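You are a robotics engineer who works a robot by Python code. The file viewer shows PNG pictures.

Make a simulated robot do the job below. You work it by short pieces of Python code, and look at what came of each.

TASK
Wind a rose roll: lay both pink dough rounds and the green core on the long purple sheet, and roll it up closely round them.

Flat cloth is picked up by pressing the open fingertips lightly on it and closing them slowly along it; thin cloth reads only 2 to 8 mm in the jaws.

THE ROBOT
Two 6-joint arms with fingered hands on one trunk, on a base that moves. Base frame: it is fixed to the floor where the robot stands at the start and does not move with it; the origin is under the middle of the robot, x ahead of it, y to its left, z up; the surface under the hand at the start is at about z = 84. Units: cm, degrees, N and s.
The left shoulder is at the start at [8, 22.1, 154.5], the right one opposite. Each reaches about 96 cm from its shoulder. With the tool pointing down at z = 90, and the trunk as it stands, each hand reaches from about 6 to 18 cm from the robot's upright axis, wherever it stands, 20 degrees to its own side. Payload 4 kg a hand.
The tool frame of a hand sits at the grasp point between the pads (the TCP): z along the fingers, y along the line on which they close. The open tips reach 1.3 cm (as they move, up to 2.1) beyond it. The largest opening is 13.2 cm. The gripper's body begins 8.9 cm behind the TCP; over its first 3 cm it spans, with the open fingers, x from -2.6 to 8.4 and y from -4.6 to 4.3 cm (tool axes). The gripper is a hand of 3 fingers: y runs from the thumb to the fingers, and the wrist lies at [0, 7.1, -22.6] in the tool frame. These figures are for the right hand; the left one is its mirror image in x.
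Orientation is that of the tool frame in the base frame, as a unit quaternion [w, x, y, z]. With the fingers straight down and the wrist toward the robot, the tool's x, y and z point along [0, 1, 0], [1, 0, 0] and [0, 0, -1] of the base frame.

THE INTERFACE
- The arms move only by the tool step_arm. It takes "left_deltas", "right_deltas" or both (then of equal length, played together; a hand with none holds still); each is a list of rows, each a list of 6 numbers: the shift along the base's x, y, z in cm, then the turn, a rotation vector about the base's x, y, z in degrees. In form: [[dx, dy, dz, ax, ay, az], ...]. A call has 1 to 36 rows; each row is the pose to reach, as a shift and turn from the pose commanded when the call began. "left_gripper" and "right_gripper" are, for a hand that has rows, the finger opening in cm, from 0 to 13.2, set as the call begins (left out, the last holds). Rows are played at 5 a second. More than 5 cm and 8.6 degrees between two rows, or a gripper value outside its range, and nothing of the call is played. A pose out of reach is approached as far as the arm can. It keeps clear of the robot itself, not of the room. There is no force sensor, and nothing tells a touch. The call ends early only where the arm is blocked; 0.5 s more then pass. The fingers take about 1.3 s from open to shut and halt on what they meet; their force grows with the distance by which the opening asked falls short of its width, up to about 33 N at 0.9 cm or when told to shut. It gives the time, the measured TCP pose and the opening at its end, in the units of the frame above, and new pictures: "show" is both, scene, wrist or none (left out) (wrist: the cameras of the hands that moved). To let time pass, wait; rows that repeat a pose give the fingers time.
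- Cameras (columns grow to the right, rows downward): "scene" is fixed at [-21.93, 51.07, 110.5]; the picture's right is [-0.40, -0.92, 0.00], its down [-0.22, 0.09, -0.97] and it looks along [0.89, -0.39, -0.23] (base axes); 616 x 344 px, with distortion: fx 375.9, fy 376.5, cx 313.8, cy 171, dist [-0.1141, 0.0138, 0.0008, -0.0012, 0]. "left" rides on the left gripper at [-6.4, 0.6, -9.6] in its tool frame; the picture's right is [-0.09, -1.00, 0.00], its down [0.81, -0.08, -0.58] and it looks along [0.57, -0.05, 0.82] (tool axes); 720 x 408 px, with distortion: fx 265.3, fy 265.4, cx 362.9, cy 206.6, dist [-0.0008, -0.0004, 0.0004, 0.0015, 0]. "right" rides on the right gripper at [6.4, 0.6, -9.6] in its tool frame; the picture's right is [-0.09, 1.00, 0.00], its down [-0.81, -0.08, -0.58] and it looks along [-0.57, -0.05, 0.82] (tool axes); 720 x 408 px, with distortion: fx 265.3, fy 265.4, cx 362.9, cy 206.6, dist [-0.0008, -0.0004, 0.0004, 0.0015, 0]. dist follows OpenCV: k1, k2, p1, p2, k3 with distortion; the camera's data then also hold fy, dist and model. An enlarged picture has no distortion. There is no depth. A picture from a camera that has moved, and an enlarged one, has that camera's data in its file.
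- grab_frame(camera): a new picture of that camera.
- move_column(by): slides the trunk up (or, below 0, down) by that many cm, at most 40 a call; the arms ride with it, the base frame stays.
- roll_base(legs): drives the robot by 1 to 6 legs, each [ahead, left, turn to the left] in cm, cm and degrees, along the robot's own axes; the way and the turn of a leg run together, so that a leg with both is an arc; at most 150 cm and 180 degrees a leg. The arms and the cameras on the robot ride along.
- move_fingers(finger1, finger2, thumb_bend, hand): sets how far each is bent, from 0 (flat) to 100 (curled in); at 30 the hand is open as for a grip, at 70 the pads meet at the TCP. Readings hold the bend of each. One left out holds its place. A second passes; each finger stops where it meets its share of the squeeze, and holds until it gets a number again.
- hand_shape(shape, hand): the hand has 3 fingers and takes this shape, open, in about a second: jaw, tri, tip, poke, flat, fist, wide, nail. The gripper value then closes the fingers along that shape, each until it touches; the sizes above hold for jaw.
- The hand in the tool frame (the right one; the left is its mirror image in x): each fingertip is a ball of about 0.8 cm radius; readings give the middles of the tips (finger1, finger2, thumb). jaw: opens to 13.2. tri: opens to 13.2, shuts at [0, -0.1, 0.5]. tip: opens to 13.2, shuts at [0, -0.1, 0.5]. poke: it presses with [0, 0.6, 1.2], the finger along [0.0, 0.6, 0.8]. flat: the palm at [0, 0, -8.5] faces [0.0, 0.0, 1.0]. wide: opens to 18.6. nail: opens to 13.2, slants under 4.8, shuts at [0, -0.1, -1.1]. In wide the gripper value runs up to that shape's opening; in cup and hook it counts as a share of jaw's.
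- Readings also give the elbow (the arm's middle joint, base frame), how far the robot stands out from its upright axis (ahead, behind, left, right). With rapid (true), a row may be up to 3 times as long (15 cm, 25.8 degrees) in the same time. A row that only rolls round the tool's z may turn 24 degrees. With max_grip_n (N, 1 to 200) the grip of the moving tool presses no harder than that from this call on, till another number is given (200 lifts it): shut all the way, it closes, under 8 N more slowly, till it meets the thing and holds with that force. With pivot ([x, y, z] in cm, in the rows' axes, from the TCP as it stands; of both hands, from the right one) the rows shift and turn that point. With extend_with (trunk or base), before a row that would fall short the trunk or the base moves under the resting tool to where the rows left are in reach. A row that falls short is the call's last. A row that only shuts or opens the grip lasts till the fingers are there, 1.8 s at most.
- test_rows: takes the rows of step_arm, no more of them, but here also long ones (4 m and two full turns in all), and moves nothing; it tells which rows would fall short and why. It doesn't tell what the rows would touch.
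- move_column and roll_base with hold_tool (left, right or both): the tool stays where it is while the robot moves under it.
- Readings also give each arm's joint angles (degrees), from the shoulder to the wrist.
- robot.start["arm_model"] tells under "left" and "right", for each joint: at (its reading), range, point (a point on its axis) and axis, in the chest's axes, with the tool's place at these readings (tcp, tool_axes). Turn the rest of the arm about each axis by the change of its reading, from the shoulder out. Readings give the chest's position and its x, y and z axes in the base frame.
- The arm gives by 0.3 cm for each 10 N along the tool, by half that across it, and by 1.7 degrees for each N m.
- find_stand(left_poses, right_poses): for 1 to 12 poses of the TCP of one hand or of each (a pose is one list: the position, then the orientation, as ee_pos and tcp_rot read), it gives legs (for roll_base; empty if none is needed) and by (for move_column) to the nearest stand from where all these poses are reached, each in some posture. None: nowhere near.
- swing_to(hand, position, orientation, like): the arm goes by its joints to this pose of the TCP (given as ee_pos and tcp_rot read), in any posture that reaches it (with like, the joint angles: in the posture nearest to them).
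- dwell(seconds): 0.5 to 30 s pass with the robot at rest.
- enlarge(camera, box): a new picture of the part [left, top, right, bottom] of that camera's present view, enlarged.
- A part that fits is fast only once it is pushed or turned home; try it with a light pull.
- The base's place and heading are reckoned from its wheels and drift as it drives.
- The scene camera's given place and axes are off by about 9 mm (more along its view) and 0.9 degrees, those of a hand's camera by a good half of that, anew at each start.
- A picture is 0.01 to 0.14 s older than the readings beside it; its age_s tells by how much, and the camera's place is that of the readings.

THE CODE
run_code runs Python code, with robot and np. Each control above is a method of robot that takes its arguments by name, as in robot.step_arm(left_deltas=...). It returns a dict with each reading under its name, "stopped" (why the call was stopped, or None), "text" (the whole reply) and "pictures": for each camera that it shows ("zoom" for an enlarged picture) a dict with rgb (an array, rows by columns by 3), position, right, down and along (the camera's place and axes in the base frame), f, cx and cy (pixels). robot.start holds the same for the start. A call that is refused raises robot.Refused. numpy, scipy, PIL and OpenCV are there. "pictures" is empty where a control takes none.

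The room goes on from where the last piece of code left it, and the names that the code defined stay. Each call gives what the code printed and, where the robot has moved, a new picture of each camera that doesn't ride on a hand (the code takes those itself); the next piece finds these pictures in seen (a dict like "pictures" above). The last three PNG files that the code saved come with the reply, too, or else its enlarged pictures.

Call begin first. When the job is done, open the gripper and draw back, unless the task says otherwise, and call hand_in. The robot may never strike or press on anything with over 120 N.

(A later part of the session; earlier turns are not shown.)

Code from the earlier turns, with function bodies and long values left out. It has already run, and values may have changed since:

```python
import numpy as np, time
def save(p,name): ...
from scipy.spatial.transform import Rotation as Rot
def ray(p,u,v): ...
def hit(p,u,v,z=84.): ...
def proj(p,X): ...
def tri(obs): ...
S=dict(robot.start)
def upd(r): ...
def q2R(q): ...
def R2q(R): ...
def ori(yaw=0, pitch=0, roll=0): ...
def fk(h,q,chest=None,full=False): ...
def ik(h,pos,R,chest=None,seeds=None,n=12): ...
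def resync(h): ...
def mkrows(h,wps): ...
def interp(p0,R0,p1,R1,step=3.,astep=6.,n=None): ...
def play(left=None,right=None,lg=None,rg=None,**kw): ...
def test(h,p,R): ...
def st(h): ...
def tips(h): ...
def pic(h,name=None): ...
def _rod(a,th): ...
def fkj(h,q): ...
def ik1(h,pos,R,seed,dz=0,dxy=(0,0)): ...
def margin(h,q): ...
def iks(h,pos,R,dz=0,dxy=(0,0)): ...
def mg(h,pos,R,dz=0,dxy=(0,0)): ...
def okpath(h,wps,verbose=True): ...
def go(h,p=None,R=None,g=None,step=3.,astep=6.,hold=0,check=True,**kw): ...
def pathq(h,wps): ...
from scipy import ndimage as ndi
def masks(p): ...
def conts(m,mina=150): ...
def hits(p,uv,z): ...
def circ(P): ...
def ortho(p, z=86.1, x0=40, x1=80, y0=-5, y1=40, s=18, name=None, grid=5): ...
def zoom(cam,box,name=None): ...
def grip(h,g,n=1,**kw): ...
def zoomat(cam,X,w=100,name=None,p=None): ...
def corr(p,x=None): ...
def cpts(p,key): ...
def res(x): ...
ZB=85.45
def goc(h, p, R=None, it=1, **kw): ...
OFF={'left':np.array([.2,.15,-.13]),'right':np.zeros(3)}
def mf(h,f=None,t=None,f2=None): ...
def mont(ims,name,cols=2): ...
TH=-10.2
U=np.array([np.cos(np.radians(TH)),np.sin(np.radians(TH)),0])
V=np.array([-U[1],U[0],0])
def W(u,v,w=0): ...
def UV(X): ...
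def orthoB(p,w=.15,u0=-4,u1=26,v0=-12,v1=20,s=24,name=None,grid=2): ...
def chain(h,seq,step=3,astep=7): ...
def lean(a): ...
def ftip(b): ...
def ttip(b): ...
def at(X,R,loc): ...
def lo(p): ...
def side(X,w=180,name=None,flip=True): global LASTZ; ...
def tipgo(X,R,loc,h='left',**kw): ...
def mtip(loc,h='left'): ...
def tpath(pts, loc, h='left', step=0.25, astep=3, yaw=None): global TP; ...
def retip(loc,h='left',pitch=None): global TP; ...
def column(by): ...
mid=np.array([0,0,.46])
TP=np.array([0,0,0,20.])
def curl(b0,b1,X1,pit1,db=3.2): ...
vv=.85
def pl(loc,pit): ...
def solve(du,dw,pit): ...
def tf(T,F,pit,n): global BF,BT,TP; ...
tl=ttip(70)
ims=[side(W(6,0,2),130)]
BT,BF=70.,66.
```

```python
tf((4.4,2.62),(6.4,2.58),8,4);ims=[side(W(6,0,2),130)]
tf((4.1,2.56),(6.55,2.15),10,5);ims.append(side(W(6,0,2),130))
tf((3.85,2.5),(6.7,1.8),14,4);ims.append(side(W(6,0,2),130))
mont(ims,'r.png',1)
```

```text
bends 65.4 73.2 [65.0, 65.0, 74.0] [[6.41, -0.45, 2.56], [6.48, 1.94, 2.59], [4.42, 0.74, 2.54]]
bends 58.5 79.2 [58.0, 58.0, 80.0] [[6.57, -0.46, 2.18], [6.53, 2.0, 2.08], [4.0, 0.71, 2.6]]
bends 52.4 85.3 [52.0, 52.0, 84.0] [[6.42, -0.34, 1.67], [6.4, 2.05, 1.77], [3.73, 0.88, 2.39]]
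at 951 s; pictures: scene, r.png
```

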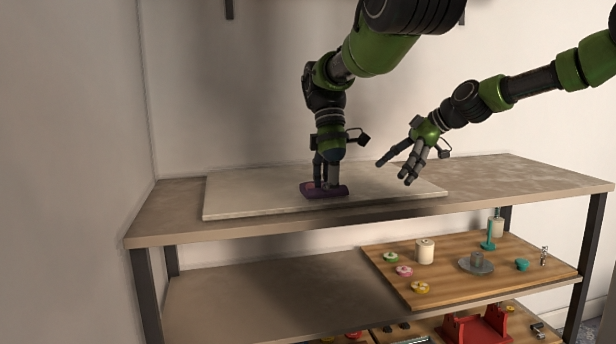

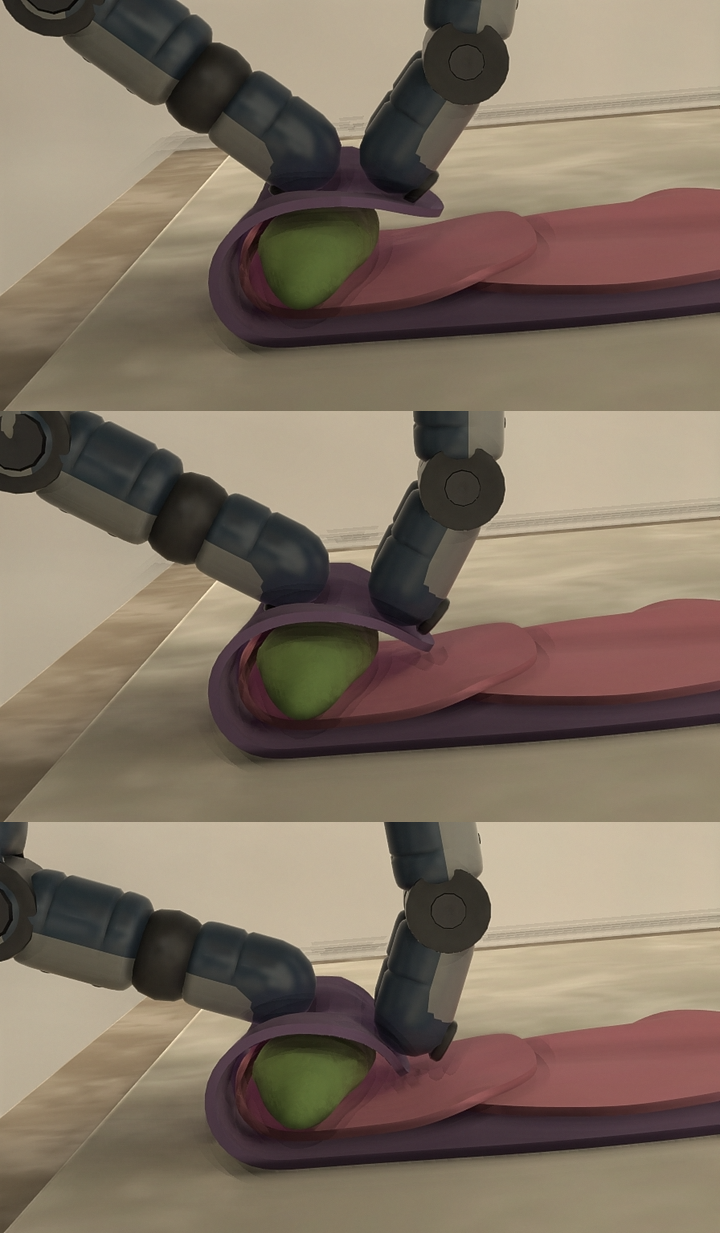

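```python
tf((3.65,2.42),(6.65,1.5),17,3);tf((3.65,2.4),(6.5,1.38),19,1);ims=[side(W(6,0,2),130)]
tf((4.15,2.48),(6.8,1.4),22,3);ims.append(side(W(6,0,2),130))
tf((4.65,2.53),(7.1,1.45),26,3);ims.append(side(W(6,0,2),130))
mont(ims,'r.png',1)
```

```text
bends 49.7 89.2 [49.0, 49.0, 89.0] [[6.61, -0.32, 1.56], [6.72, 2.05, 1.49], [3.74, 0.86, 2.53]]
bends 50.3 90.4 [50.0, 50.0, 90.0] [[6.32, -0.35, 1.4], [6.36, 2.25, 1.41], [3.53, 0.95, 2.37]]
bends 51.6 91.3 [51.0, 51.0, 90.0] [[6.92, -0.53, 1.2], [6.84, 1.87, 1.36], [4.16, 0.73, 2.4]]
bends 53.2 91.8 [52.0, 52.0, 91.0] [[7.15, -0.53, 1.43], [7.14, 1.89, 1.48], [4.61, 0.78, 2.54]]
at 971 s; pictures: scene, r.png
```

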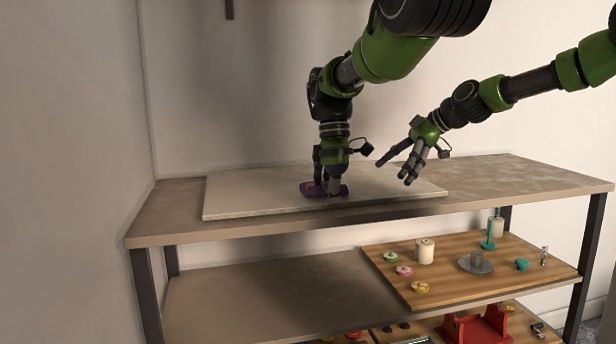

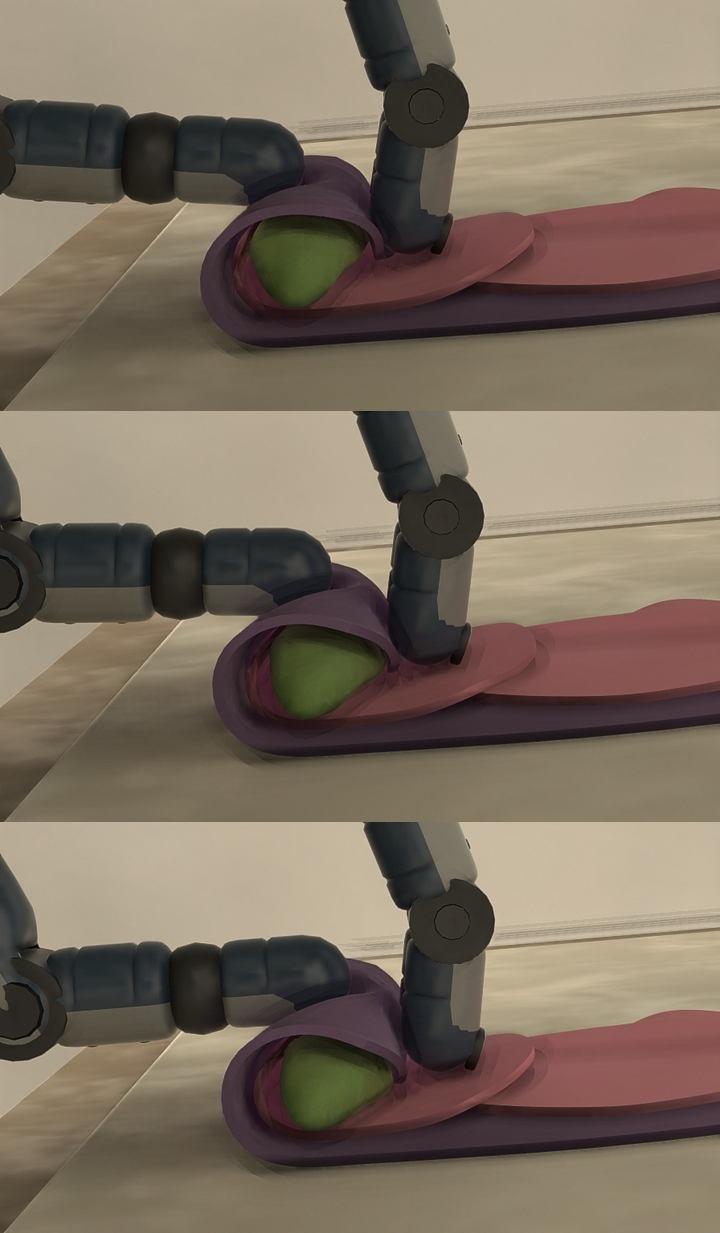

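```python
def backu():
    z=LASTZ;m=masks(z)['pur'];m=ndi.binary_opening(m,iterations=2);ys,xs=np.nonzero(m);k=xs.argmax()
    sel=xs>=xs[k]-1;r=ray(z,xs[k],ys[sel].mean());o=np.array(z['position']);t=(-4.2-UV(o)[1])/(r@V);return UV(o+t*r).round(2)
print(backu())
tf((5.3,2.58),(7.5,1.52),30,3);ims=[side(W(6.5,0,2),130)];print(backu())
tf((6.0,2.62),(7.95,1.6),33,3);ims.append(side(W(6.5,0,2),130));print(backu())
mont(ims,'r.png',1);zoom('scene',[290,170,360,209],'z.png')
```

```text
[ 4.22 -4.2   1.64]
bends 55.5 91.5 [55.0, 55.0, 91.0] [[7.54, -0.39, 1.51], [7.5, 2.04, 1.53], [5.27, 0.9, 2.67]]
[ 4.55 -4.2   1.95]
bends 57.8 90.6 [57.0, 57.0, 90.0] [[8.05, -0.52, 1.63], [7.97, 1.94, 1.61], [6.0, 0.71, 2.65]]
[ 4.86 -4.2   1.89]
at 983 s; pictures: scene, r.png, z.png
```

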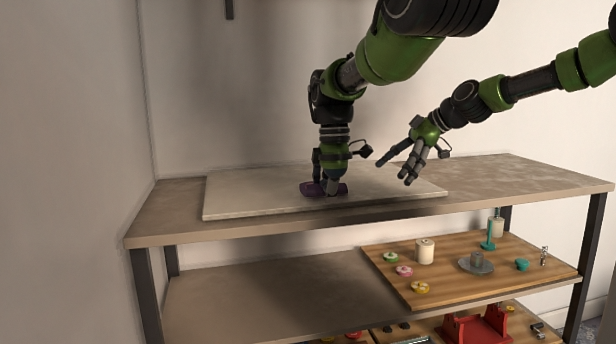

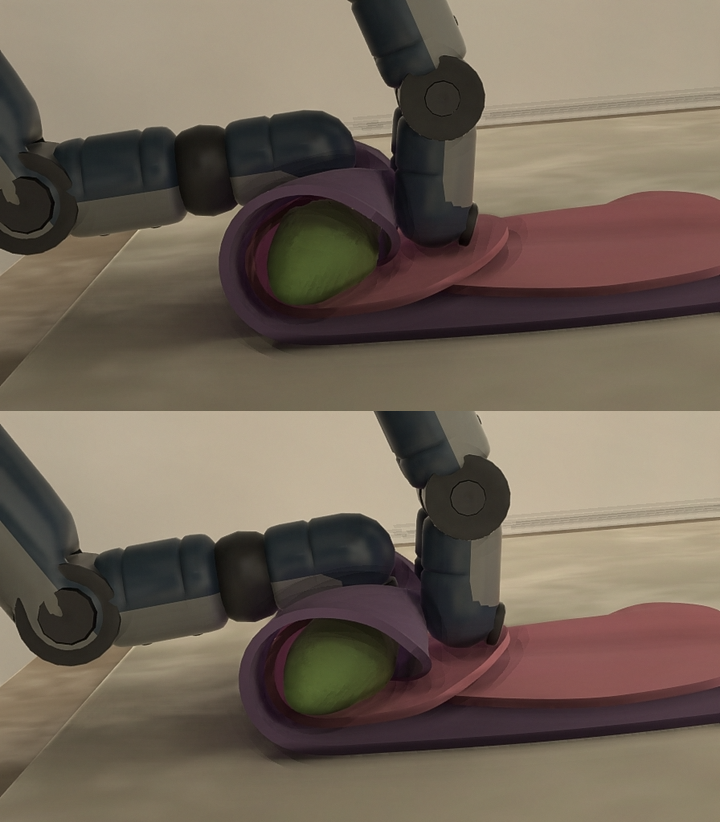

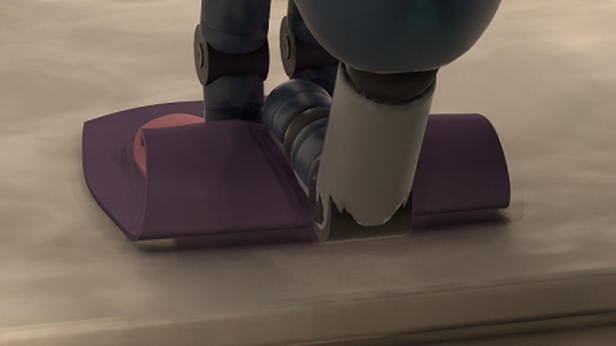

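```python
mf('left',50,None);mf('left',35,None);BF=35;tl=ttip(BT)
def rollsteps(qs,loc,uc,wd=140):
    ims=[];side(W(uc,0,2),wd);b0=backu()[0]
    for q in qs:
        du=q[0]-TP[0]
        tpath([[q[0],vv,q[1],q[2]]],loc,step=.12,astep=1);ims.append(side(W(uc,0,2),wd));b=backu()[0]
        print(q,mtip(loc).round(2),S['left_bend'],'back',b,'adv',round(b-b0,2))
        if b-b0<.22*du: print('NOT ADVANCING');break
        b0=b
    return ims
ims=rollsteps([(6.5,2.66,33),(7.0,2.74,33),(7.5,2.85,33)],tl,7)
mont([ims[0],ims[-1]],'r.png',1);zoom('scene',[290,170,360,209],'z.png')
```

```text
(6.5, 2.66, 33) [6.39 0.98 2.53] [35.0, 35.0, 91.0] back 5.03 adv 0.18
(7.0, 2.74, 33) [6.82 0.76 2.52] [35.0, 35.0, 91.0] back 5.32 adv 0.29
(7.5, 2.85, 33) [7.51 0.8  2.73] [35.0, 35.0, 91.0] back 5.62 adv 0.3
at 988 s; pictures: scene, r.png, z.png
```

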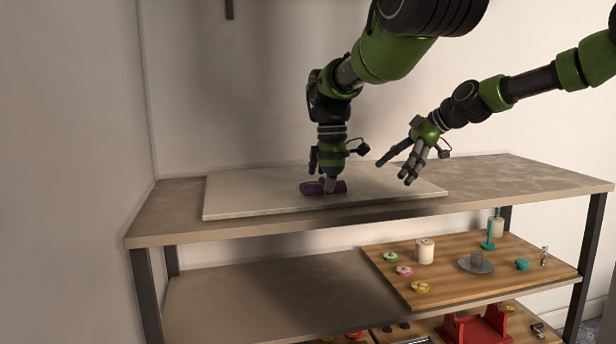

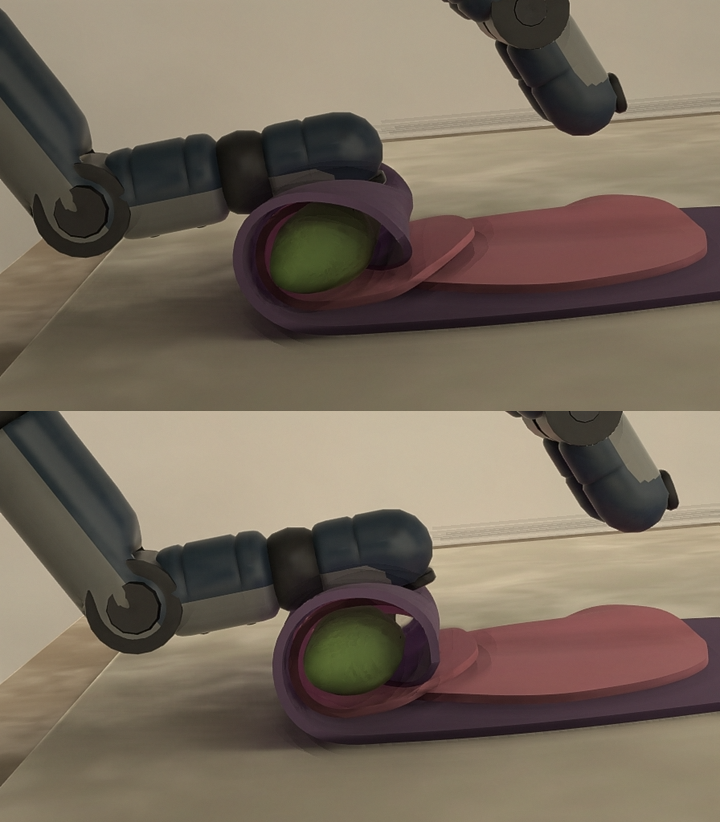

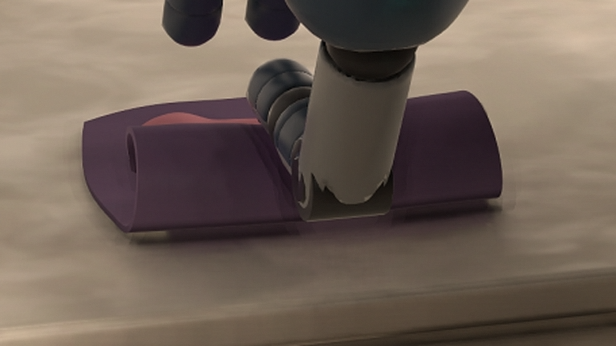

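```python
ims=rollsteps([(8.0,2.98,33),(8.5,3.12,33),(9.0,3.27,33),(9.5,3.42,33)],tl,8)
mont([ims[1],ims[-1]],'r.png',1);zoom('scene',[290,168,360,207],'z.png')
```

```text
(8.0, 2.98, 33) [7.93 0.74 2.88] [35.0, 35.0, 91.0] back 5.89 adv 0.24
(8.5, 3.12, 33) [8.35 0.68 2.93] [35.0, 35.0, 91.0] back 6.1 adv 0.21
(9.0, 3.27, 33) [8.83 0.73 3.17] [35.0, 35.0, 91.0] back 6.4 adv 0.3
(9.5, 3.42, 33) [9.48 0.76 3.33] [35.0, 35.0, 91.0] back 6.66 adv 0.26
at 994 s; pictures: scene, r.png, z.png
```

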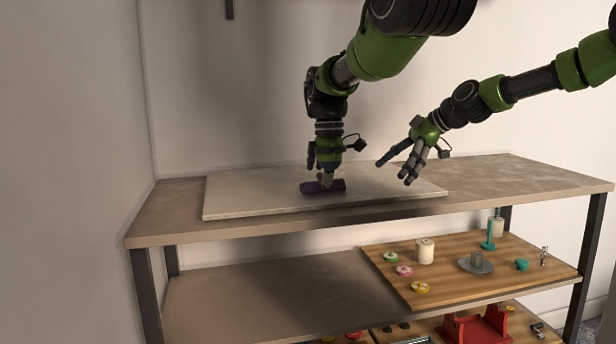

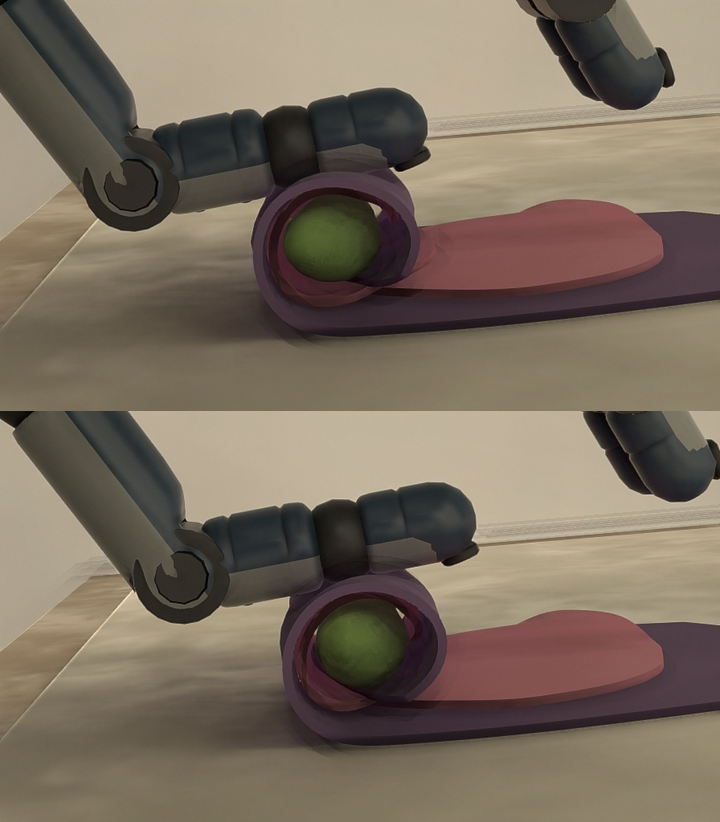

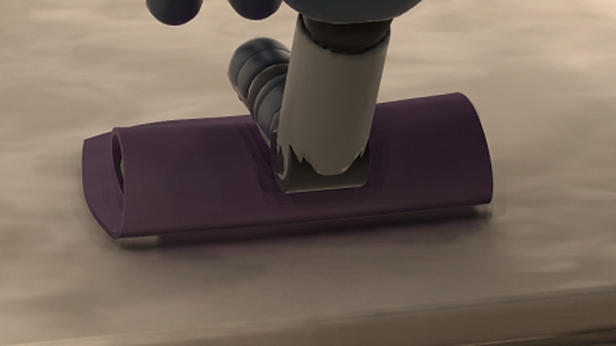

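```python
go('right',W(10.5,-16,3.6),ori(168,0,-45),step=1.0)
ims=rollsteps([(10.2,3.53,33),(10.9,3.62,33),(11.6,3.72,33),(12.3,3.83,33)],tl,9.5,150)
mont([ims[1],ims[-1]],'r.png',1);zoom('scene',[288,166,358,205],'z.png')
```

```text
(10.2, 3.53, 33) [10.06  0.78  3.38] [35.0, 35.0, 91.0] back 7.1 adv 0.27
(10.9, 3.62, 33) [10.93  0.72  3.32] [35.0, 35.0, 91.0] back 7.46 adv 0.36
(11.6, 3.72, 33) [11.53  0.73  3.59] [35.0, 35.0, 91.0] back 7.78 adv 0.32
(12.3, 3.83, 33) [12.21  0.63  3.7 ] [35.0, 35.0, 91.0] back 8.12 adv 0.34
at 1001 s; pictures: scene, r.png, z.png
```

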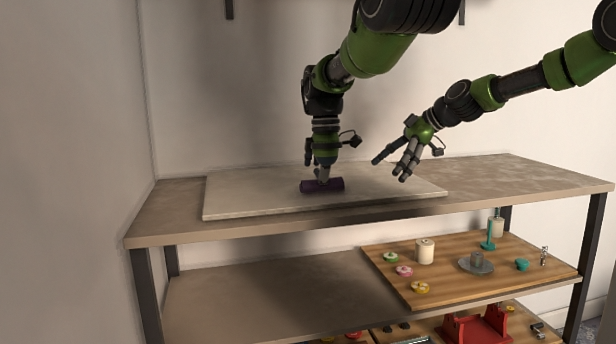

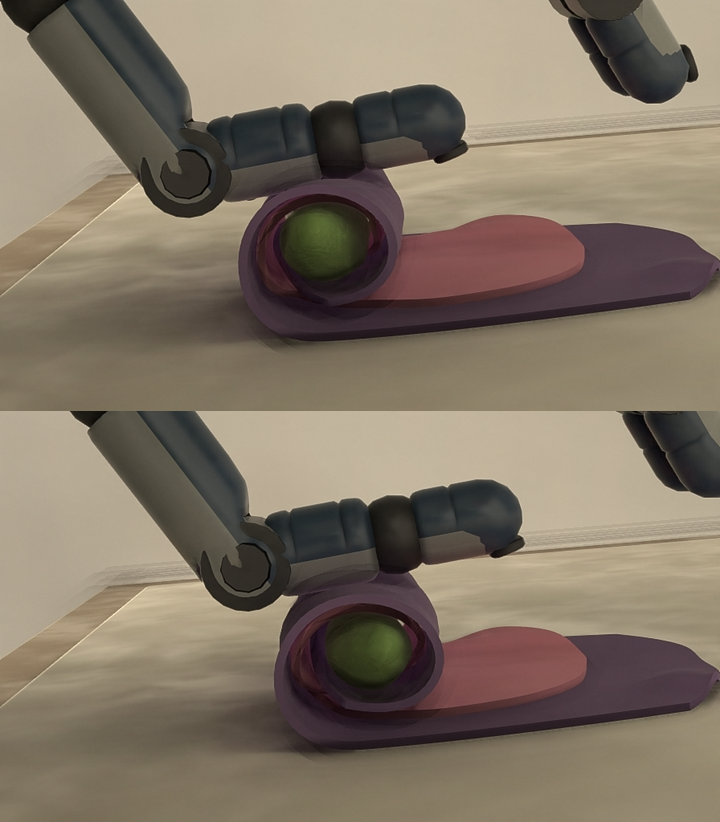

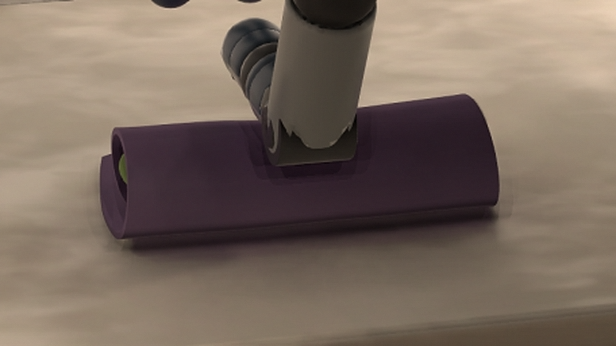

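```python
ims=[];side(W(9.5,0,2),150);b0=backu()[0]
for w in (3.98,4.12,4.26,4.4,4.55):
    tpath([[12.3,vv,w,33]],tl,step=.08);upd(robot.dwell(seconds=1));ims.append(side(W(9.5,0,2),150));b=backu()[0];print(w,mtip(tl),b,round(b-b0,2))
    if b-b0<-.45: break
mont([ims[len(ims)//2],ims[-1]],'r.png',1);zoom('scene',[288,166,358,205],'z.png')
```

```text
3.98 [12.21  0.78  3.85] 8.1 -0.02
4.12 [12.18  0.73  4.1 ] 7.07 -1.05
at 1005 s; pictures: scene, r.png, z.png
```

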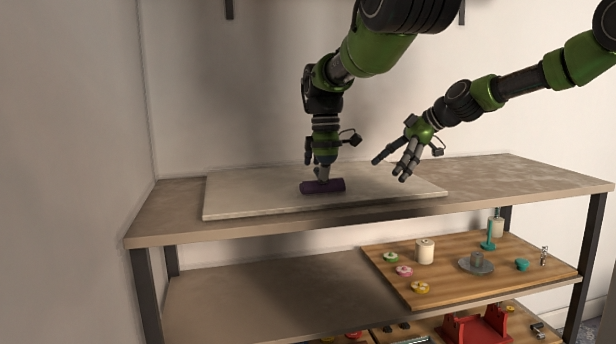

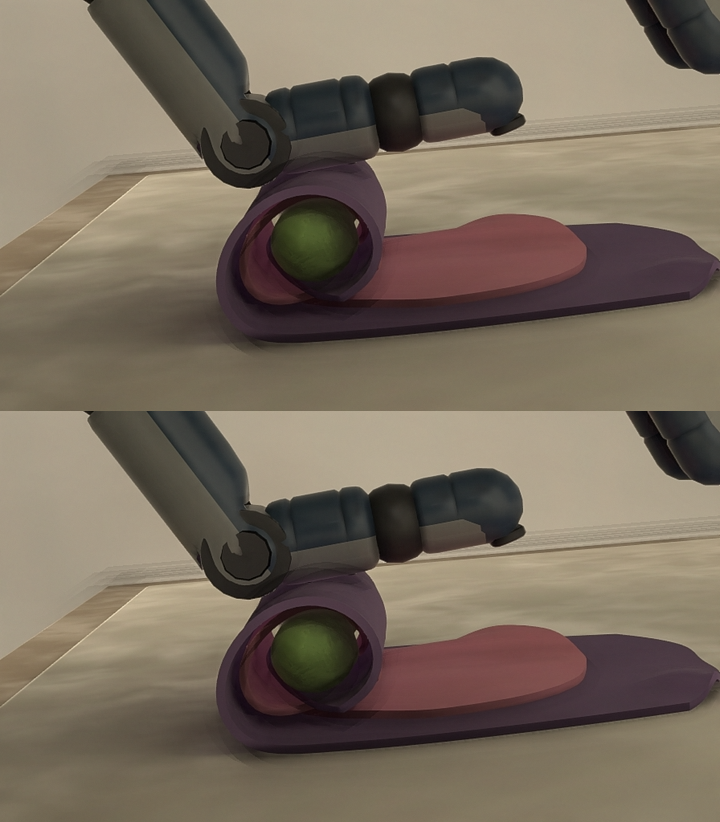

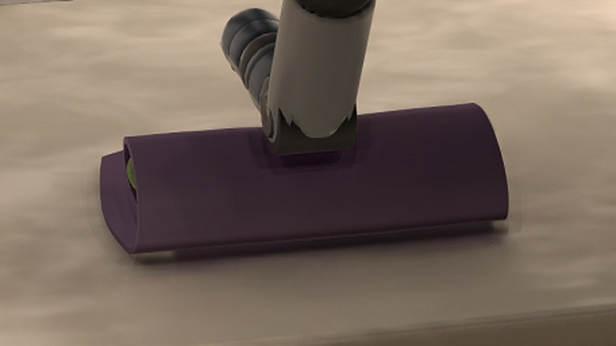

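```python
tpath([[12.3,vv,3.8,33]],tl,step=.1);ims=[side(W(9.5,0,2),150)];print(backu(),mtip(tl))
ims+=rollsteps([(12.8,3.82,33),(13.3,3.88,33)],tl,9.5,150)
mont([ims[0],ims[-1]],'r.png',1);st('right');print(UV(tips('right')),S['right_fingertips']);print(UV(np.array(S['left_ee_pos'])),UV(pic('left')['position']),UV(LASTZ['position']))
zoom('scene',[280,90,460,220],'z.png')
```

```text
[ 7.1 -4.2  1.7] [12.23  0.84  3.78]
(12.8, 3.82, 33) [12.74  0.77  3.77] [35.0, 35.0, 91.0] back 7.3 adv 0.21
(13.3, 3.88, 33) [13.17  0.66  3.87] [35.0, 35.0, 91.0] back 7.42 adv 0.12
right pos [51.41 -0.5  89.55] err [-0.29 -0.14  0.5 ] rot err [0.07 0.27 0.52] gap 13.18 bend [30.0, 30.0, 30.0] q [-12.4, -1.5, 0.0, 72.4, 43.4, -20.1, -173.1]
[[  2.84 -16.53   2.81]
 [  2.94 -14.86   4.57]
 [ 17.7  -16.14   3.8 ]] [[1.29, 7.38, 0.58], [-1.14, 7.33, 0.52], [0.03, -7.46, 0.34]]
[12.44  0.65  1.73] [ 7.77 -5.63 10.13] [  9.38 -27.37   6.25]
at 1008 s; pictures: scene, r.png, z.png
```

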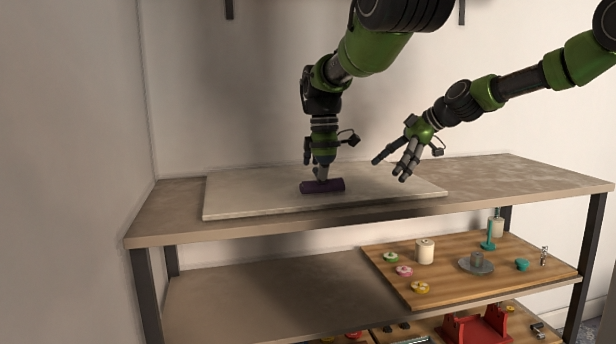

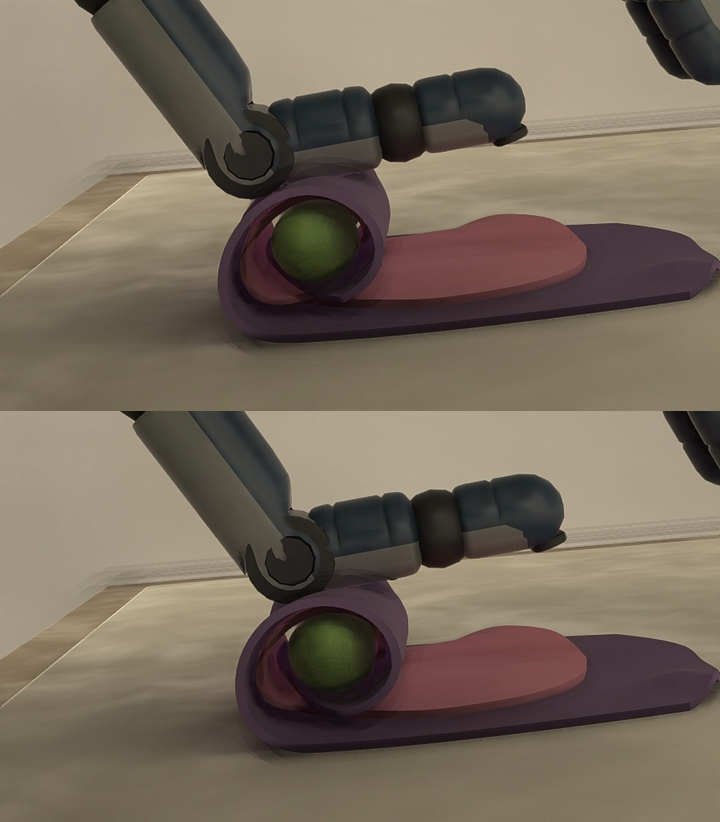

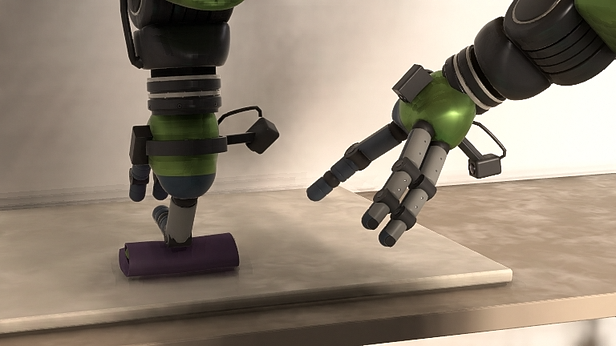

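```python
tpath([[13.3,vv,3.72,33]],tl,step=.08)
def body(h,P,R,bf,bt,q=None):
    s=1 if h=='right' else -1;T=lambda x:P+R.apply(np.array(x,float)*[s,1,1]);L=[]
    def cap(a,b,r,n=5):
        for k in range(n+1): L.append((np.array(a)+(np.array(b)-np.array(a))*k/n,r))
    L+=[(T([0,0,-11.2]),3.6),(T([6.4,.6,-10]),2.4),(T([6.2,0,-12.8]),1.5),(T([-4.2,0,-11]),2.0)]
    cap(T([3,0,-11]),T([6.4,.6,-10]),1.1,2);cap(T([0,0,-12]),T([0,7.1,-22.6]),3.7)
    for x in(1.2,-1.2):
        t=ftip(bf)+[x,0,0];kn=np.array([x,max(t[1]-1.5,3.6),-4.2]);cap(T(t),T(kn),.95);cap(T(kn),T([x,2,-9]),1.1)
    t=ttip(bt);kn=np.array([0,min(t[1]+1.3,-3.3),-4.3]);cap(T(t),T(kn),.95);cap(T(kn),T([0,-2,-9]),1.2)
    if q is not None:
        pts=fk(h,q,full=True)[2];cap(pts[6],pts[5],4.5,2);cap(pts[5],pts[3],5,8)
    return L
def clear(A,B):
    a=np.array([np.r_[c,r] for c,r in A]);b=np.array([np.r_[c,r] for c,r in B])
    D=np.linalg.norm(a[:,None,:3]-b[None,:,:3],axis=2)-a[:,None,3]-b[None,:,3];i,j=np.unravel_index(D.argmin(),D.shape);return round(D.min(),1),int(i),int(j)
def leftbody(u,w,pit):
    R_=lo(pit);P_=at(W(u,vv,w),R_,tl);return body('left',P_,R_,BF,BT,ik1('left',P_,R_,S['left_joint angles']))
LB=[leftbody(13.3,3.7,33),leftbody(10,4.8,33),leftbody(6.8,3.0,30)]
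for yaw in (160,150,140):
  for roll in (-42,-50):
    for pit in (0,-12):
      for bf in (25,45):
        R_=ori(yaw,pit,roll);locr=ftip(bf)+[1.2,0,0];P_=at(W(6.1,-3.2,1.6),R_,locr);qs=iks('right',P_,R_);q=ik1('right',P_,R_,S['right_joint angles'])
        B=body('right',P_,R_,bf,30,q)
        print(yaw,roll,pit,bf,None if q is None else (round(margin('right',q)),q.round().tolist()),[clear(B,x) for x in LB],'low',round(min(c[2]-r for c,r in B[:12])-ZB,1),'thumb',UV(P_+R_.apply(ttip(30))).round(1))
```

```text
160 -42 0 25 (31, [-29.0, 16.0, 0.0, 48.0, -43.0, -13.0, -77.0]) [(np.float64(-0.8), 33, 1), (np.float64(0.8), 25, 40), (np.float64(0.4), 25, 37)] low 3.3 thumb [21.5 -4.8  2.3]
160 -42 0 45 (38, [-32.0, 12.0, 0.0, 55.0, -43.0, -17.0, -76.0]) [(np.float64(-1.6), 34, 1), (np.float64(0.8), 25, 40), (np.float64(0.4), 25, 37)] low 3.5 thumb [18.5 -4.5  2.5]
160 -42 -12 25 (37, [-33.0, 12.0, 0.0, 54.0, -82.0, -17.0, -43.0]) [(np.float64(-1.9), 34, 1), (np.float64(0.8), 25, 40), (np.float64(0.4), 25, 38)] low 4.8 thumb [21.  -4.8  5.5]
160 -42 -12 45 (40, [-37.0, 9.0, 0.0, 57.0, -81.0, -20.0, -43.0]) [(np.float64(-1.5), 34, 1), (np.float64(-0.5), 35, 1), (np.float64(0.4), 25, 38)] low 4.4 thumb [18.1 -4.4  5.1]
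160 -50 0 25 (17, [-27.0, 16.0, 0.0, 44.0, 89.0, 4.0, 155.0]) [(np.float64(-0.2), 33, 1), (np.float64(0.9), 25, 40), (np.float64(0.7), 25, 37)] low 1.8 thumb [21.4 -4.9  2.4]
160 -50 0 45 (35, [-30.0, 11.0, 0.0, 52.0, -69.0, -7.0, -46.0]) [(np.float64(-0.5), 33, 1), (np.float64(0.9), 25, 40), (np.float64(0.7), 25, 37)] low 2.0 thumb [18.5 -4.7  2.6]
160 -50 -12 25 (-8, [-31.0, 11.0, 0.0, 51.0, 58.0, 13.0, 180.0]) [(np.float64(-1.0), 33, 1), (np.float64(0.9), 25, 40), (np.float64(0.6), 25, 38)] low 3.3 thumb [20.9 -4.9  5.6]
160 -50 -12 45 (-2, [-34.0, 8.0, 0.0, 54.0, 66.0, 16.0, 174.0]) [(np.float64(-0.6), 34, 1), (np.float64(0.4), 34, 1), (np.float64(0.6), 25, 38)] low 2.8 thumb [18.  -4.6  5.2]
150 -42 0 25 (36, [-32.0, 13.0, 0.0, 53.0, -57.0, -23.0, -57.0]) [(np.float64(-0.8), 33, 1), (np.float64(0.9), 25, 40), (np.float64(0.5), 25, 37)] low 3.3 thumb [20.9 -7.5  2.3]
150 -42 0 45 (40, [-36.0, 10.0, 0.0, 57.0, -57.0, -27.0, -56.0]) [(np.float64(-1.4), 34, 1), (np.float64(0.6), 34, 1), (np.float64(0.5), 25, 37)] low 3.5 thumb [18.1 -6.7  2.5]
150 -42 -12 25 (39, [-37.0, 10.0, 0.0, 56.0, -80.0, -29.0, -40.0]) [(np.float64(-1.8), 34, 1), (np.float64(0.5), 33, 1), (np.float64(0.4), 25, 37)] low 4.8 thumb [20.5 -7.3  5.5]
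150 -42 -12 45 (41, [-41.0, 8.0, 0.0, 58.0, -80.0, -33.0, -39.0]) [(np.float64(-1.1), 34, 1), (np.float64(-0.9), 35, 1), (np.float64(0.4), 25, 37)] low 4.4 thumb [17.7 -6.5  5.1]
150 -50 0 25 (33, [-31.0, 12.0, 0.0, 50.0, -79.0, -16.0, -30.0]) [(np.float64(-0.1), 33, 1), (np.float64(0.9), 25, 40), (np.float64(0.7), 25, 37)] low 1.8 thumb [20.9 -7.6  2.4]
150 -50 0 45 (38, [-34.0, 9.0, 0.0, 55.0, -75.0, -20.0, -33.0]) [(np.float64(-0.3), 33, 1), (np.float64(0.9), 25, 40), (np.float64(0.7), 25, 37)] low 2.0 thumb [18.1 -6.8  2.6]
150 -50 -12 25 (8, [-35.0, 9.0, 0.0, 54.0, 80.0, 25.0, 164.0]) [(np.float64(-0.7), 33, 1), (np.float64(0.9), 25, 40), (np.float64(0.7), 25, 37)] low 3.3 thumb [20.4 -7.4  5.6]
150 -50 -12 45 (9, [-39.0, 7.0, 0.0, 55.0, 82.0, 28.0, 163.0]) [(np.float64(-0.2), 33, 1), (np.float64(0.1), 34, 1), (np.float64(0.7), 25, 37)] low 2.8 thumb [17.6 -6.6  5.2]
140 -42 0 25 (39, [-35.0, 11.0, 0.0, 56.0, -62.0, -34.0, -45.0]) [(np.float64(-0.8), 33, 1), (np.float64(1.0), 25, 40), (np.float64(0.6), 25, 37)] low 3.3 thumb [ 20.  -10.    2.3]
140 -42 0 45 (41, [-39.0, 9.0, 0.0, 58.0, -61.0, -38.0, -44.0]) [(np.float64(-1.0), 34, 1), (np.float64(0.2), 35, 1), (np.float64(0.6), 25, 37)] low 3.5 thumb [17.3 -8.7  2.5]
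140 -42 -12 25 (40, [-40.0, 10.0, 0.0, 57.0, -78.0, -42.0, -36.0]) [(np.float64(-1.4), 34, 1), (np.float64(0.1), 34, 1), (np.float64(0.4), 25, 37)] low 4.8 thumb [19.6 -9.8  5.5]
140 -42 -12 45 (40, [-45.0, 9.0, 0.0, 57.0, -78.0, -45.0, -34.0]) [(np.float64(-0.6), 34, 1), (np.float64(-1.3), 35, 1), (np.float64(0.3), 35, 1)] low 4.4 thumb [16.9 -8.5  5.1]
140 -50 0 25 (37, [-34.0, 9.0, 0.0, 54.0, -77.0, -28.0, -26.0]) [(np.float64(0.0), 33, 1), (np.float64(1.1), 25, 40), (np.float64(0.8), 25, 37)] low 1.8 thumb [ 19.9 -10.1   2.4]
140 -50 0 45 (40, [-39.0, 7.0, 0.0, 57.0, -75.0, -32.0, -26.0]) [(np.float64(-0.0), 33, 1), (np.float64(0.8), 34, 1), (np.float64(0.8), 25, 37)] low 2.0 thumb [17.3 -8.8  2.6]
140 -50 -12 25 (38, [-39.0, 8.0, 0.0, 55.0, -91.0, -37.0, -19.0]) [(np.float64(-0.5), 33, 1), (np.float64(0.6), 33, 1), (np.float64(0.7), 25, 37)] low 3.3 thumb [19.5 -9.8  5.6]
140 -50 -12 45 (38, [-43.0, 7.0, 0.0, 55.0, -90.0, -41.0, -18.0]) [(np.float64(0.2), 33, 1), (np.float64(-0.2), 35, 1), (np.float64(0.4), 34, 1)] low 2.8 thumb [16.9 -8.6  5.2]
at 1009 s; pictures: scene
```

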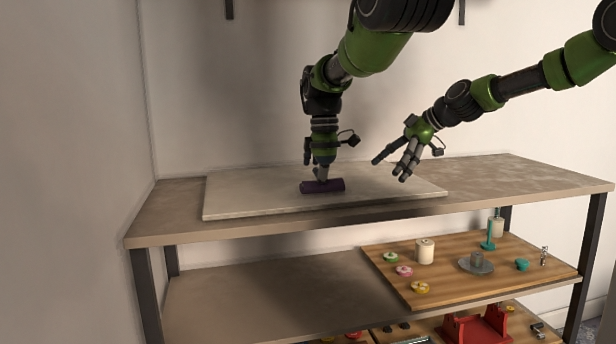

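```python
LEAN=0.
def lo(p,lean_=None):
    a=LEAN if lean_ is None else lean_
    return Rot.from_rotvec(-U*np.radians(a))*ori(TH,p)
print(UV(W(0,0,0)+lo(33,15).apply([0,0,-10])))
def leftbody(u,w,pit,ln):
    R_=lo(pit,ln);P_=at(W(u,vv,w),R_,tl);q=ik1('left',P_,R_,S['left_joint angles']);return body('left',P_,R_,BF,BT,q),None if q is None else round(margin('left',q))
for ln in (0,15):
  LBm=[leftbody(13.3,3.7,33,ln),leftbody(10,4.8,33,ln),leftbody(6.8,3.0,30,ln)];LB=[x[0] for x in LBm];print('lean',ln,[x[1] for x in LBm])
  for yaw in (175,160):
    for roll in (-45,-52):
      for bt in (15,30,55):
        R_=ori(yaw,0,roll);P_=at(W(6.1,-3.0,1.7),R_,ttip(bt));q=ik1('right',P_,R_,[-25,-10,0,85,0,-17,-125])
        B=body('right',P_,R_,50,bt,q)
        print(yaw,roll,bt,None if q is None else (round(margin('right',q)),q.round().tolist()),[tuple(map(float,clear(B,x))) for x in LB],'low',round(min(c[2]-r for c,r in B[:12])-ZB,1))
```

```text
[-5.45  2.17  8.1 ]
lean 0 [32, 28, 27]
175 -45 15 (50, [-41.0, -2.0, 0.0, 67.0, -27.0, -10.0, -93.0]) [(2.3, 37.0, 43.0), (2.2, 3.0, 2.0), (0.1, 3.0, 2.0)] low 1.6
175 -45 30 (51, [-38.0, -1.0, 0.0, 68.0, -14.0, -10.0, -107.0]) [(2.3, 37.0, 43.0), (1.2, 3.0, 2.0), (0.0, 3.0, 2.0)] low 2.1
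175 -45 55 (41, [-34.0, 4.0, 0.0, 62.0, 8.0, -9.0, -131.0]) [(0.4, 3.0, 2.0), (-1.1, 3.0, 1.0), (-0.2, 34.0, 1.0)] low 2.1
175 -52 15 (46, [-38.0, -2.0, 0.0, 63.0, 0.0, -0.0, -117.0]) [(2.3, 37.0, 43.0), (2.9, 37.0, 40.0), (1.1, 3.0, 2.0)] low 0.2
175 -52 30 (-6, [-36.0, -1.0, 0.0, 64.0, 64.0, -2.0, 178.0]) [(2.3, 37.0, 43.0), (2.3, 3.0, 2.0), (1.1, 3.0, 1.0)] low 0.7
175 -52 55 (20, [-31.0, 5.0, 0.0, 57.0, 88.0, -6.0, 152.0]) [(1.4, 3.0, 2.0), (-0.1, 3.0, 1.0), (0.6, 3.0, 1.0)] low 0.7
160 -45 15 (48, [-50.0, 1.0, 0.0, 65.0, -65.0, -28.0, -43.0]) [(2.3, 37.0, 43.0), (2.5, 3.0, 2.0), (-0.4, 3.0, 2.0)] low 1.6
160 -45 30 (50, [-48.0, 0.0, 0.0, 67.0, -62.0, -26.0, -47.0]) [(2.3, 37.0, 43.0), (1.2, 3.0, 2.0), (-1.2, 3.0, 2.0)] low 2.1
160 -45 55 (46, [-42.0, 3.0, 0.0, 63.0, -59.0, -21.0, -53.0]) [(0.8, 3.0, 2.0), (-1.3, 3.0, 2.0), (-1.0, 0.0, 1.0)] low 2.1
160 -52 15 (45, [-49.0, 0.0, 0.0, 62.0, -84.0, -23.0, -20.0]) [(2.3, 37.0, 43.0), (2.9, 37.0, 40.0), (0.3, 3.0, 2.0)] low 0.2
160 -52 30 (46, [-47.0, -1.0, 0.0, 63.0, -82.0, -21.0, -24.0]) [(2.3, 37.0, 43.0), (2.1, 3.0, 2.0), (-0.2, 3.0, 2.0)] low 0.7
160 -52 55 (43, [-40.0, 3.0, 0.0, 60.0, -84.0, -15.0, -24.0]) [(1.7, 3.0, 2.0), (-0.2, 3.0, 1.0), (-0.5, 3.0, 1.0)] low 0.7
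lean 15 [31, 27, 26]
175 -45 15 (50, [-41.0, -2.0, 0.0, 67.0, -27.0, -10.0, -93.0]) [(2.2, 37.0, 43.0), (2.9, 37.0, 41.0), (1.8, 3.0, 1.0)] low 1.6
175 -45 30 (51, [-38.0, -1.0, 0.0, 68.0, -14.0, -10.0, -107.0]) [(2.2, 37.0, 43.0), (2.9, 37.0, 41.0), (1.5, 3.0, 1.0)] low 2.1
175 -45 55 (41, [-34.0, 4.0, 0.0, 62.0, 8.0, -9.0, -131.0]) [(2.2, 3.0, 1.0), (0.5, 3.0, 1.0), (0.9, 3.0, 1.0)] low 2.1
175 -52 15 (46, [-38.0, -2.0, 0.0, 63.0, 0.0, -0.0, -117.0]) [(2.2, 37.0, 43.0), (2.9, 37.0, 41.0), (2.2, 37.0, 38.0)] low 0.2
175 -52 30 (-6, [-36.0, -1.0, 0.0, 64.0, 64.0, -2.0, 178.0]) [(2.2, 37.0, 43.0), (2.9, 37.0, 41.0), (2.2, 37.0, 38.0)] low 0.7
175 -52 55 (20, [-31.0, 5.0, 0.0, 57.0, 88.0, -6.0, 152.0]) [(2.2, 37.0, 43.0), (1.8, 3.0, 1.0), (2.0, 3.0, 1.0)] low 0.7
160 -45 15 (48, [-50.0, 1.0, 0.0, 65.0, -65.0, -28.0, -43.0]) [(2.2, 37.0, 43.0), (2.9, 37.0, 41.0), (1.0, 3.0, 2.0)] low 1.6
160 -45 30 (50, [-48.0, 0.0, 0.0, 67.0, -62.0, -26.0, -47.0]) [(2.2, 37.0, 43.0), (2.7, 3.0, 2.0), (0.6, 3.0, 1.0)] low 2.1
160 -45 55 (46, [-42.0, 3.0, 0.0, 63.0, -59.0, -21.0, -53.0]) [(2.2, 37.0, 43.0), (0.1, 3.0, 1.0), (-0.2, 3.0, 1.0)] low 2.1
160 -52 15 (45, [-49.0, 0.0, 0.0, 62.0, -84.0, -23.0, -20.0]) [(2.2, 37.0, 43.0), (2.9, 37.0, 41.0), (2.0, 3.0, 1.0)] low 0.2
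160 -52 30 (46, [-47.0, -1.0, 0.0, 63.0, -82.0, -21.0, -24.0]) [(2.2, 37.0, 43.0), (2.9, 37.0, 41.0), (1.6, 3.0, 1.0)] low 0.7
160 -52 55 (43, [-40.0, 3.0, 0.0, 60.0, -84.0, -15.0, -24.0]) [(2.2, 37.0, 43.0), (1.4, 3.0, 1.0), (0.6, 25.0, 43.0)] low 0.7
at 1009 s; pictures: none, as the robot has not moved
```

```python
side(W(9.5,0,2),150);z=LASTZ
print('thumb px',720-proj(z,tips('left')[2])[0,0],411-proj(z,tips('left')[2])[0,1],backu())
RR=ori(168,0,-45);rt=ttip(30);OFF['right']=np.array([.4,.22,-.3])
def rgo(u,v,w,step=1.,R=None):
    go('right',at(W(u,v,w),RR if R is None else R,rt)+OFF['right'],RR if R is None else R,step=step,astep=3)
    print('R thumb',UV(tips('right'))[2],S['right_joint angles'])
rgo(10,-16,3.6,1.5);rgo(4.8,-15,3.2,1.2);rgo(4.8,-8,2.4,1.);rgo(4.9,-3.0,1.75,.5)
p=pic('left');im=orthoB(corr(p),1.7,u0=2,u1=18,v0=-7,v1=7,s=36,grid=1);mont([im,zoom('scene',[285,140,415,220])['rgb']],'o.png',2)
```

```text
thumb px 514.1338935227219 111.64220368888039 [ 7.4  -4.2   1.78]
R thumb [  9.96 -16.14   3.77] [-18.8, -11.9, 0.0, 82.5, 31.2, -16.1, -158.1]
R thumb [  4.85 -14.9    3.31] [-27.3, -16.8, 0.0, 85.8, 5.7, -11.9, -128.8]
R thumb [ 4.67 -7.98  2.41] [-38.8, -9.4, 0.0, 77.9, -35.9, -14.5, -81.9]
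R thumb [ 4.78 -2.94  1.77] [-44.7, -2.7, 0.0, 69.9, -50.8, -17.3, -64.1]
at 1017 s; pictures: scene, o.png
```

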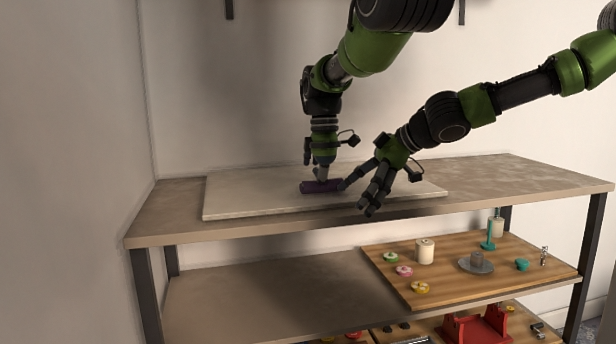

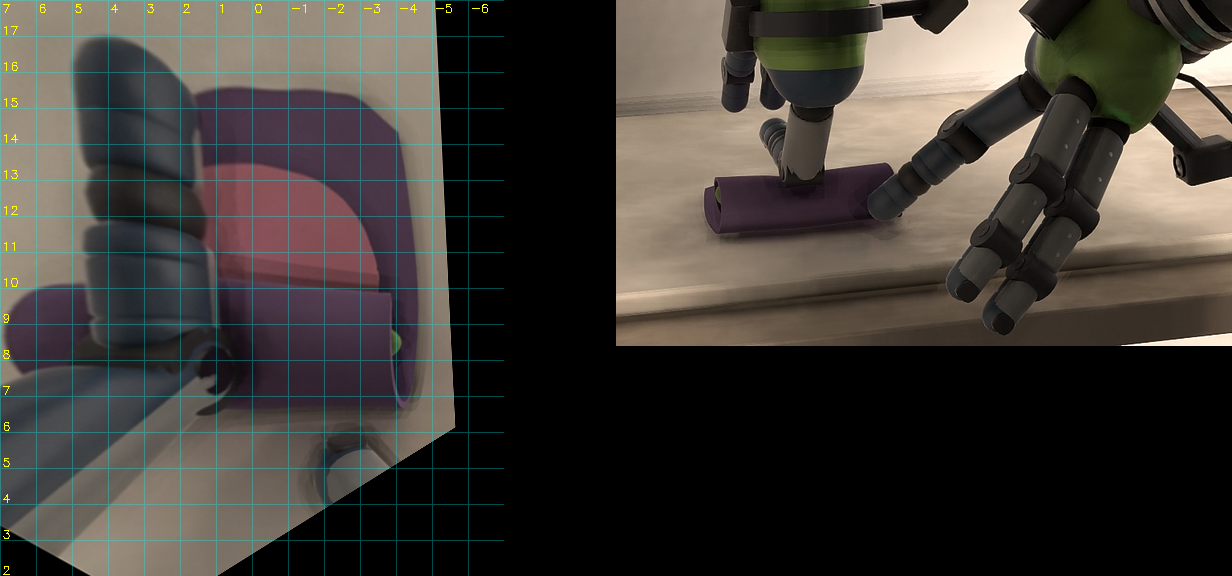

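```python
rgo(5.2,-2.45,1.7,.3);rgo(5.95,-2.45,1.7,.15)
def setlean(a,loc):
    global LEAN
    n=max(1,int(abs(a-LEAN)/1.5));w=[]
    for k in range(1,n+1):
        R_=lo(TP[3],LEAN+(a-LEAN)*k/n);w.append((at(W(*TP[:3]),R_,loc)+OFF['left'],R_))
    play(left=w);LEAN=a
def top(u0=2,u1=18,w=1.7):
    p=pic('left');return orthoB(corr(p),w,u0=u0,u1=u1,v0=-7,v1=7,s=30,grid=1)
def sc(box=[285,160,375,211]): return zoom('scene',box)['rgb']
ims=[top()]
setlean(14,tl);print(UV(tips('left')),S['left_joint angles'])
tpath([[13.3,vv,4.15,33]],tl,step=.08);upd(robot.dwell(seconds=1));ims+=[top(),sc()]
mont(ims,'o.png',3)
```

```text
R thumb [ 4.95 -2.42  1.81] [-44.8, -1.9, 0.0, 69.1, -51.0, -17.4, -63.9]
R thumb [ 5.87 -2.4   1.64] [-43.7, -1.1, 0.0, 68.2, -49.4, -16.6, -65.9]
[[18.33 -0.06  4.64]
 [18.31  2.29  4.11]
 [13.18  0.88  3.53]] [-0.4, 11.5, 0.0, 63.2, 12.3, -84.3, -13.0]
at 1024 s; pictures: scene, o.png
```

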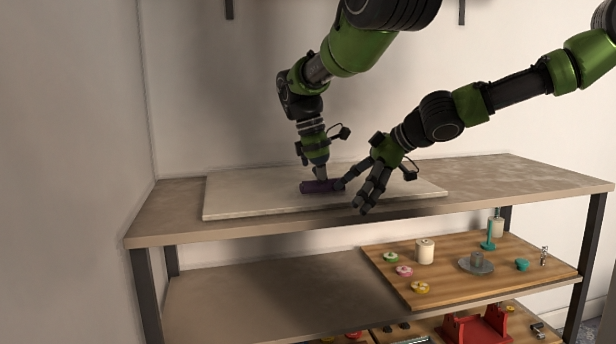

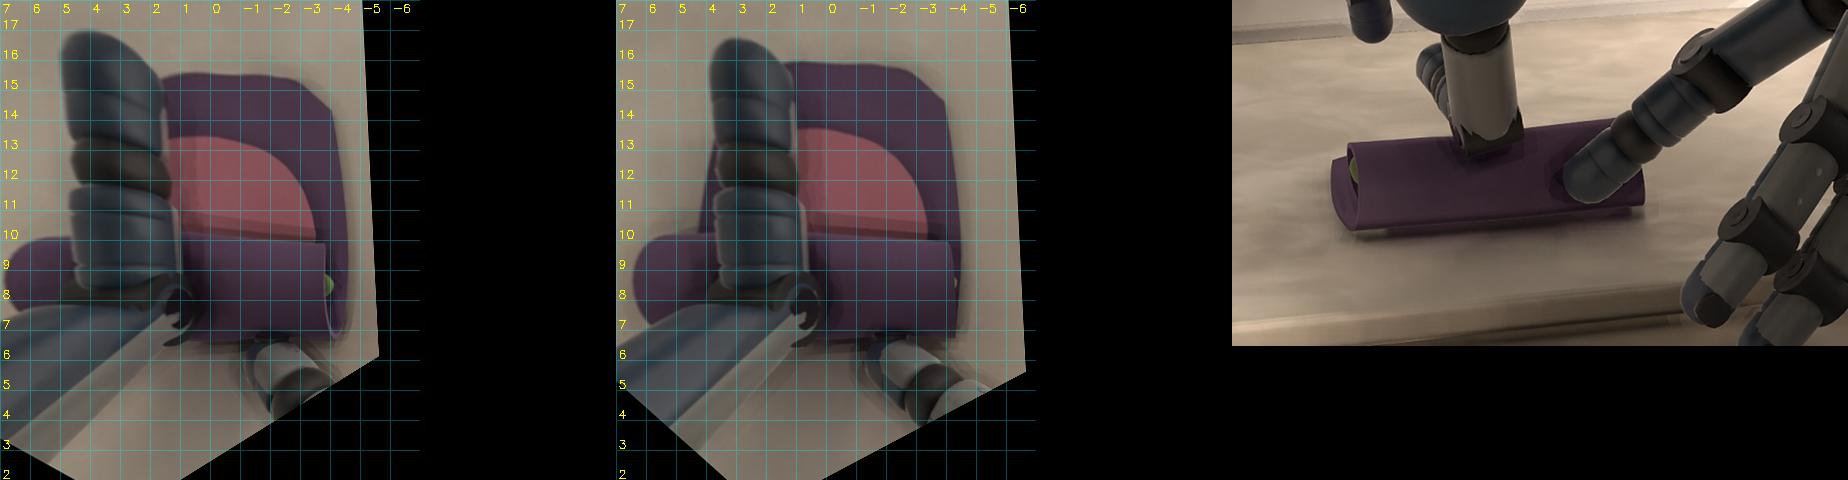

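```python
ims=[]
for w in (4.6,5.5):
    tpath([[13.3,vv,w,33]],tl,step=.1);upd(robot.dwell(seconds=1));ims+=[top(),sc()]
mont(ims,'o.png',2)
```

```text
at 1030 s; pictures: scene, o.png
```

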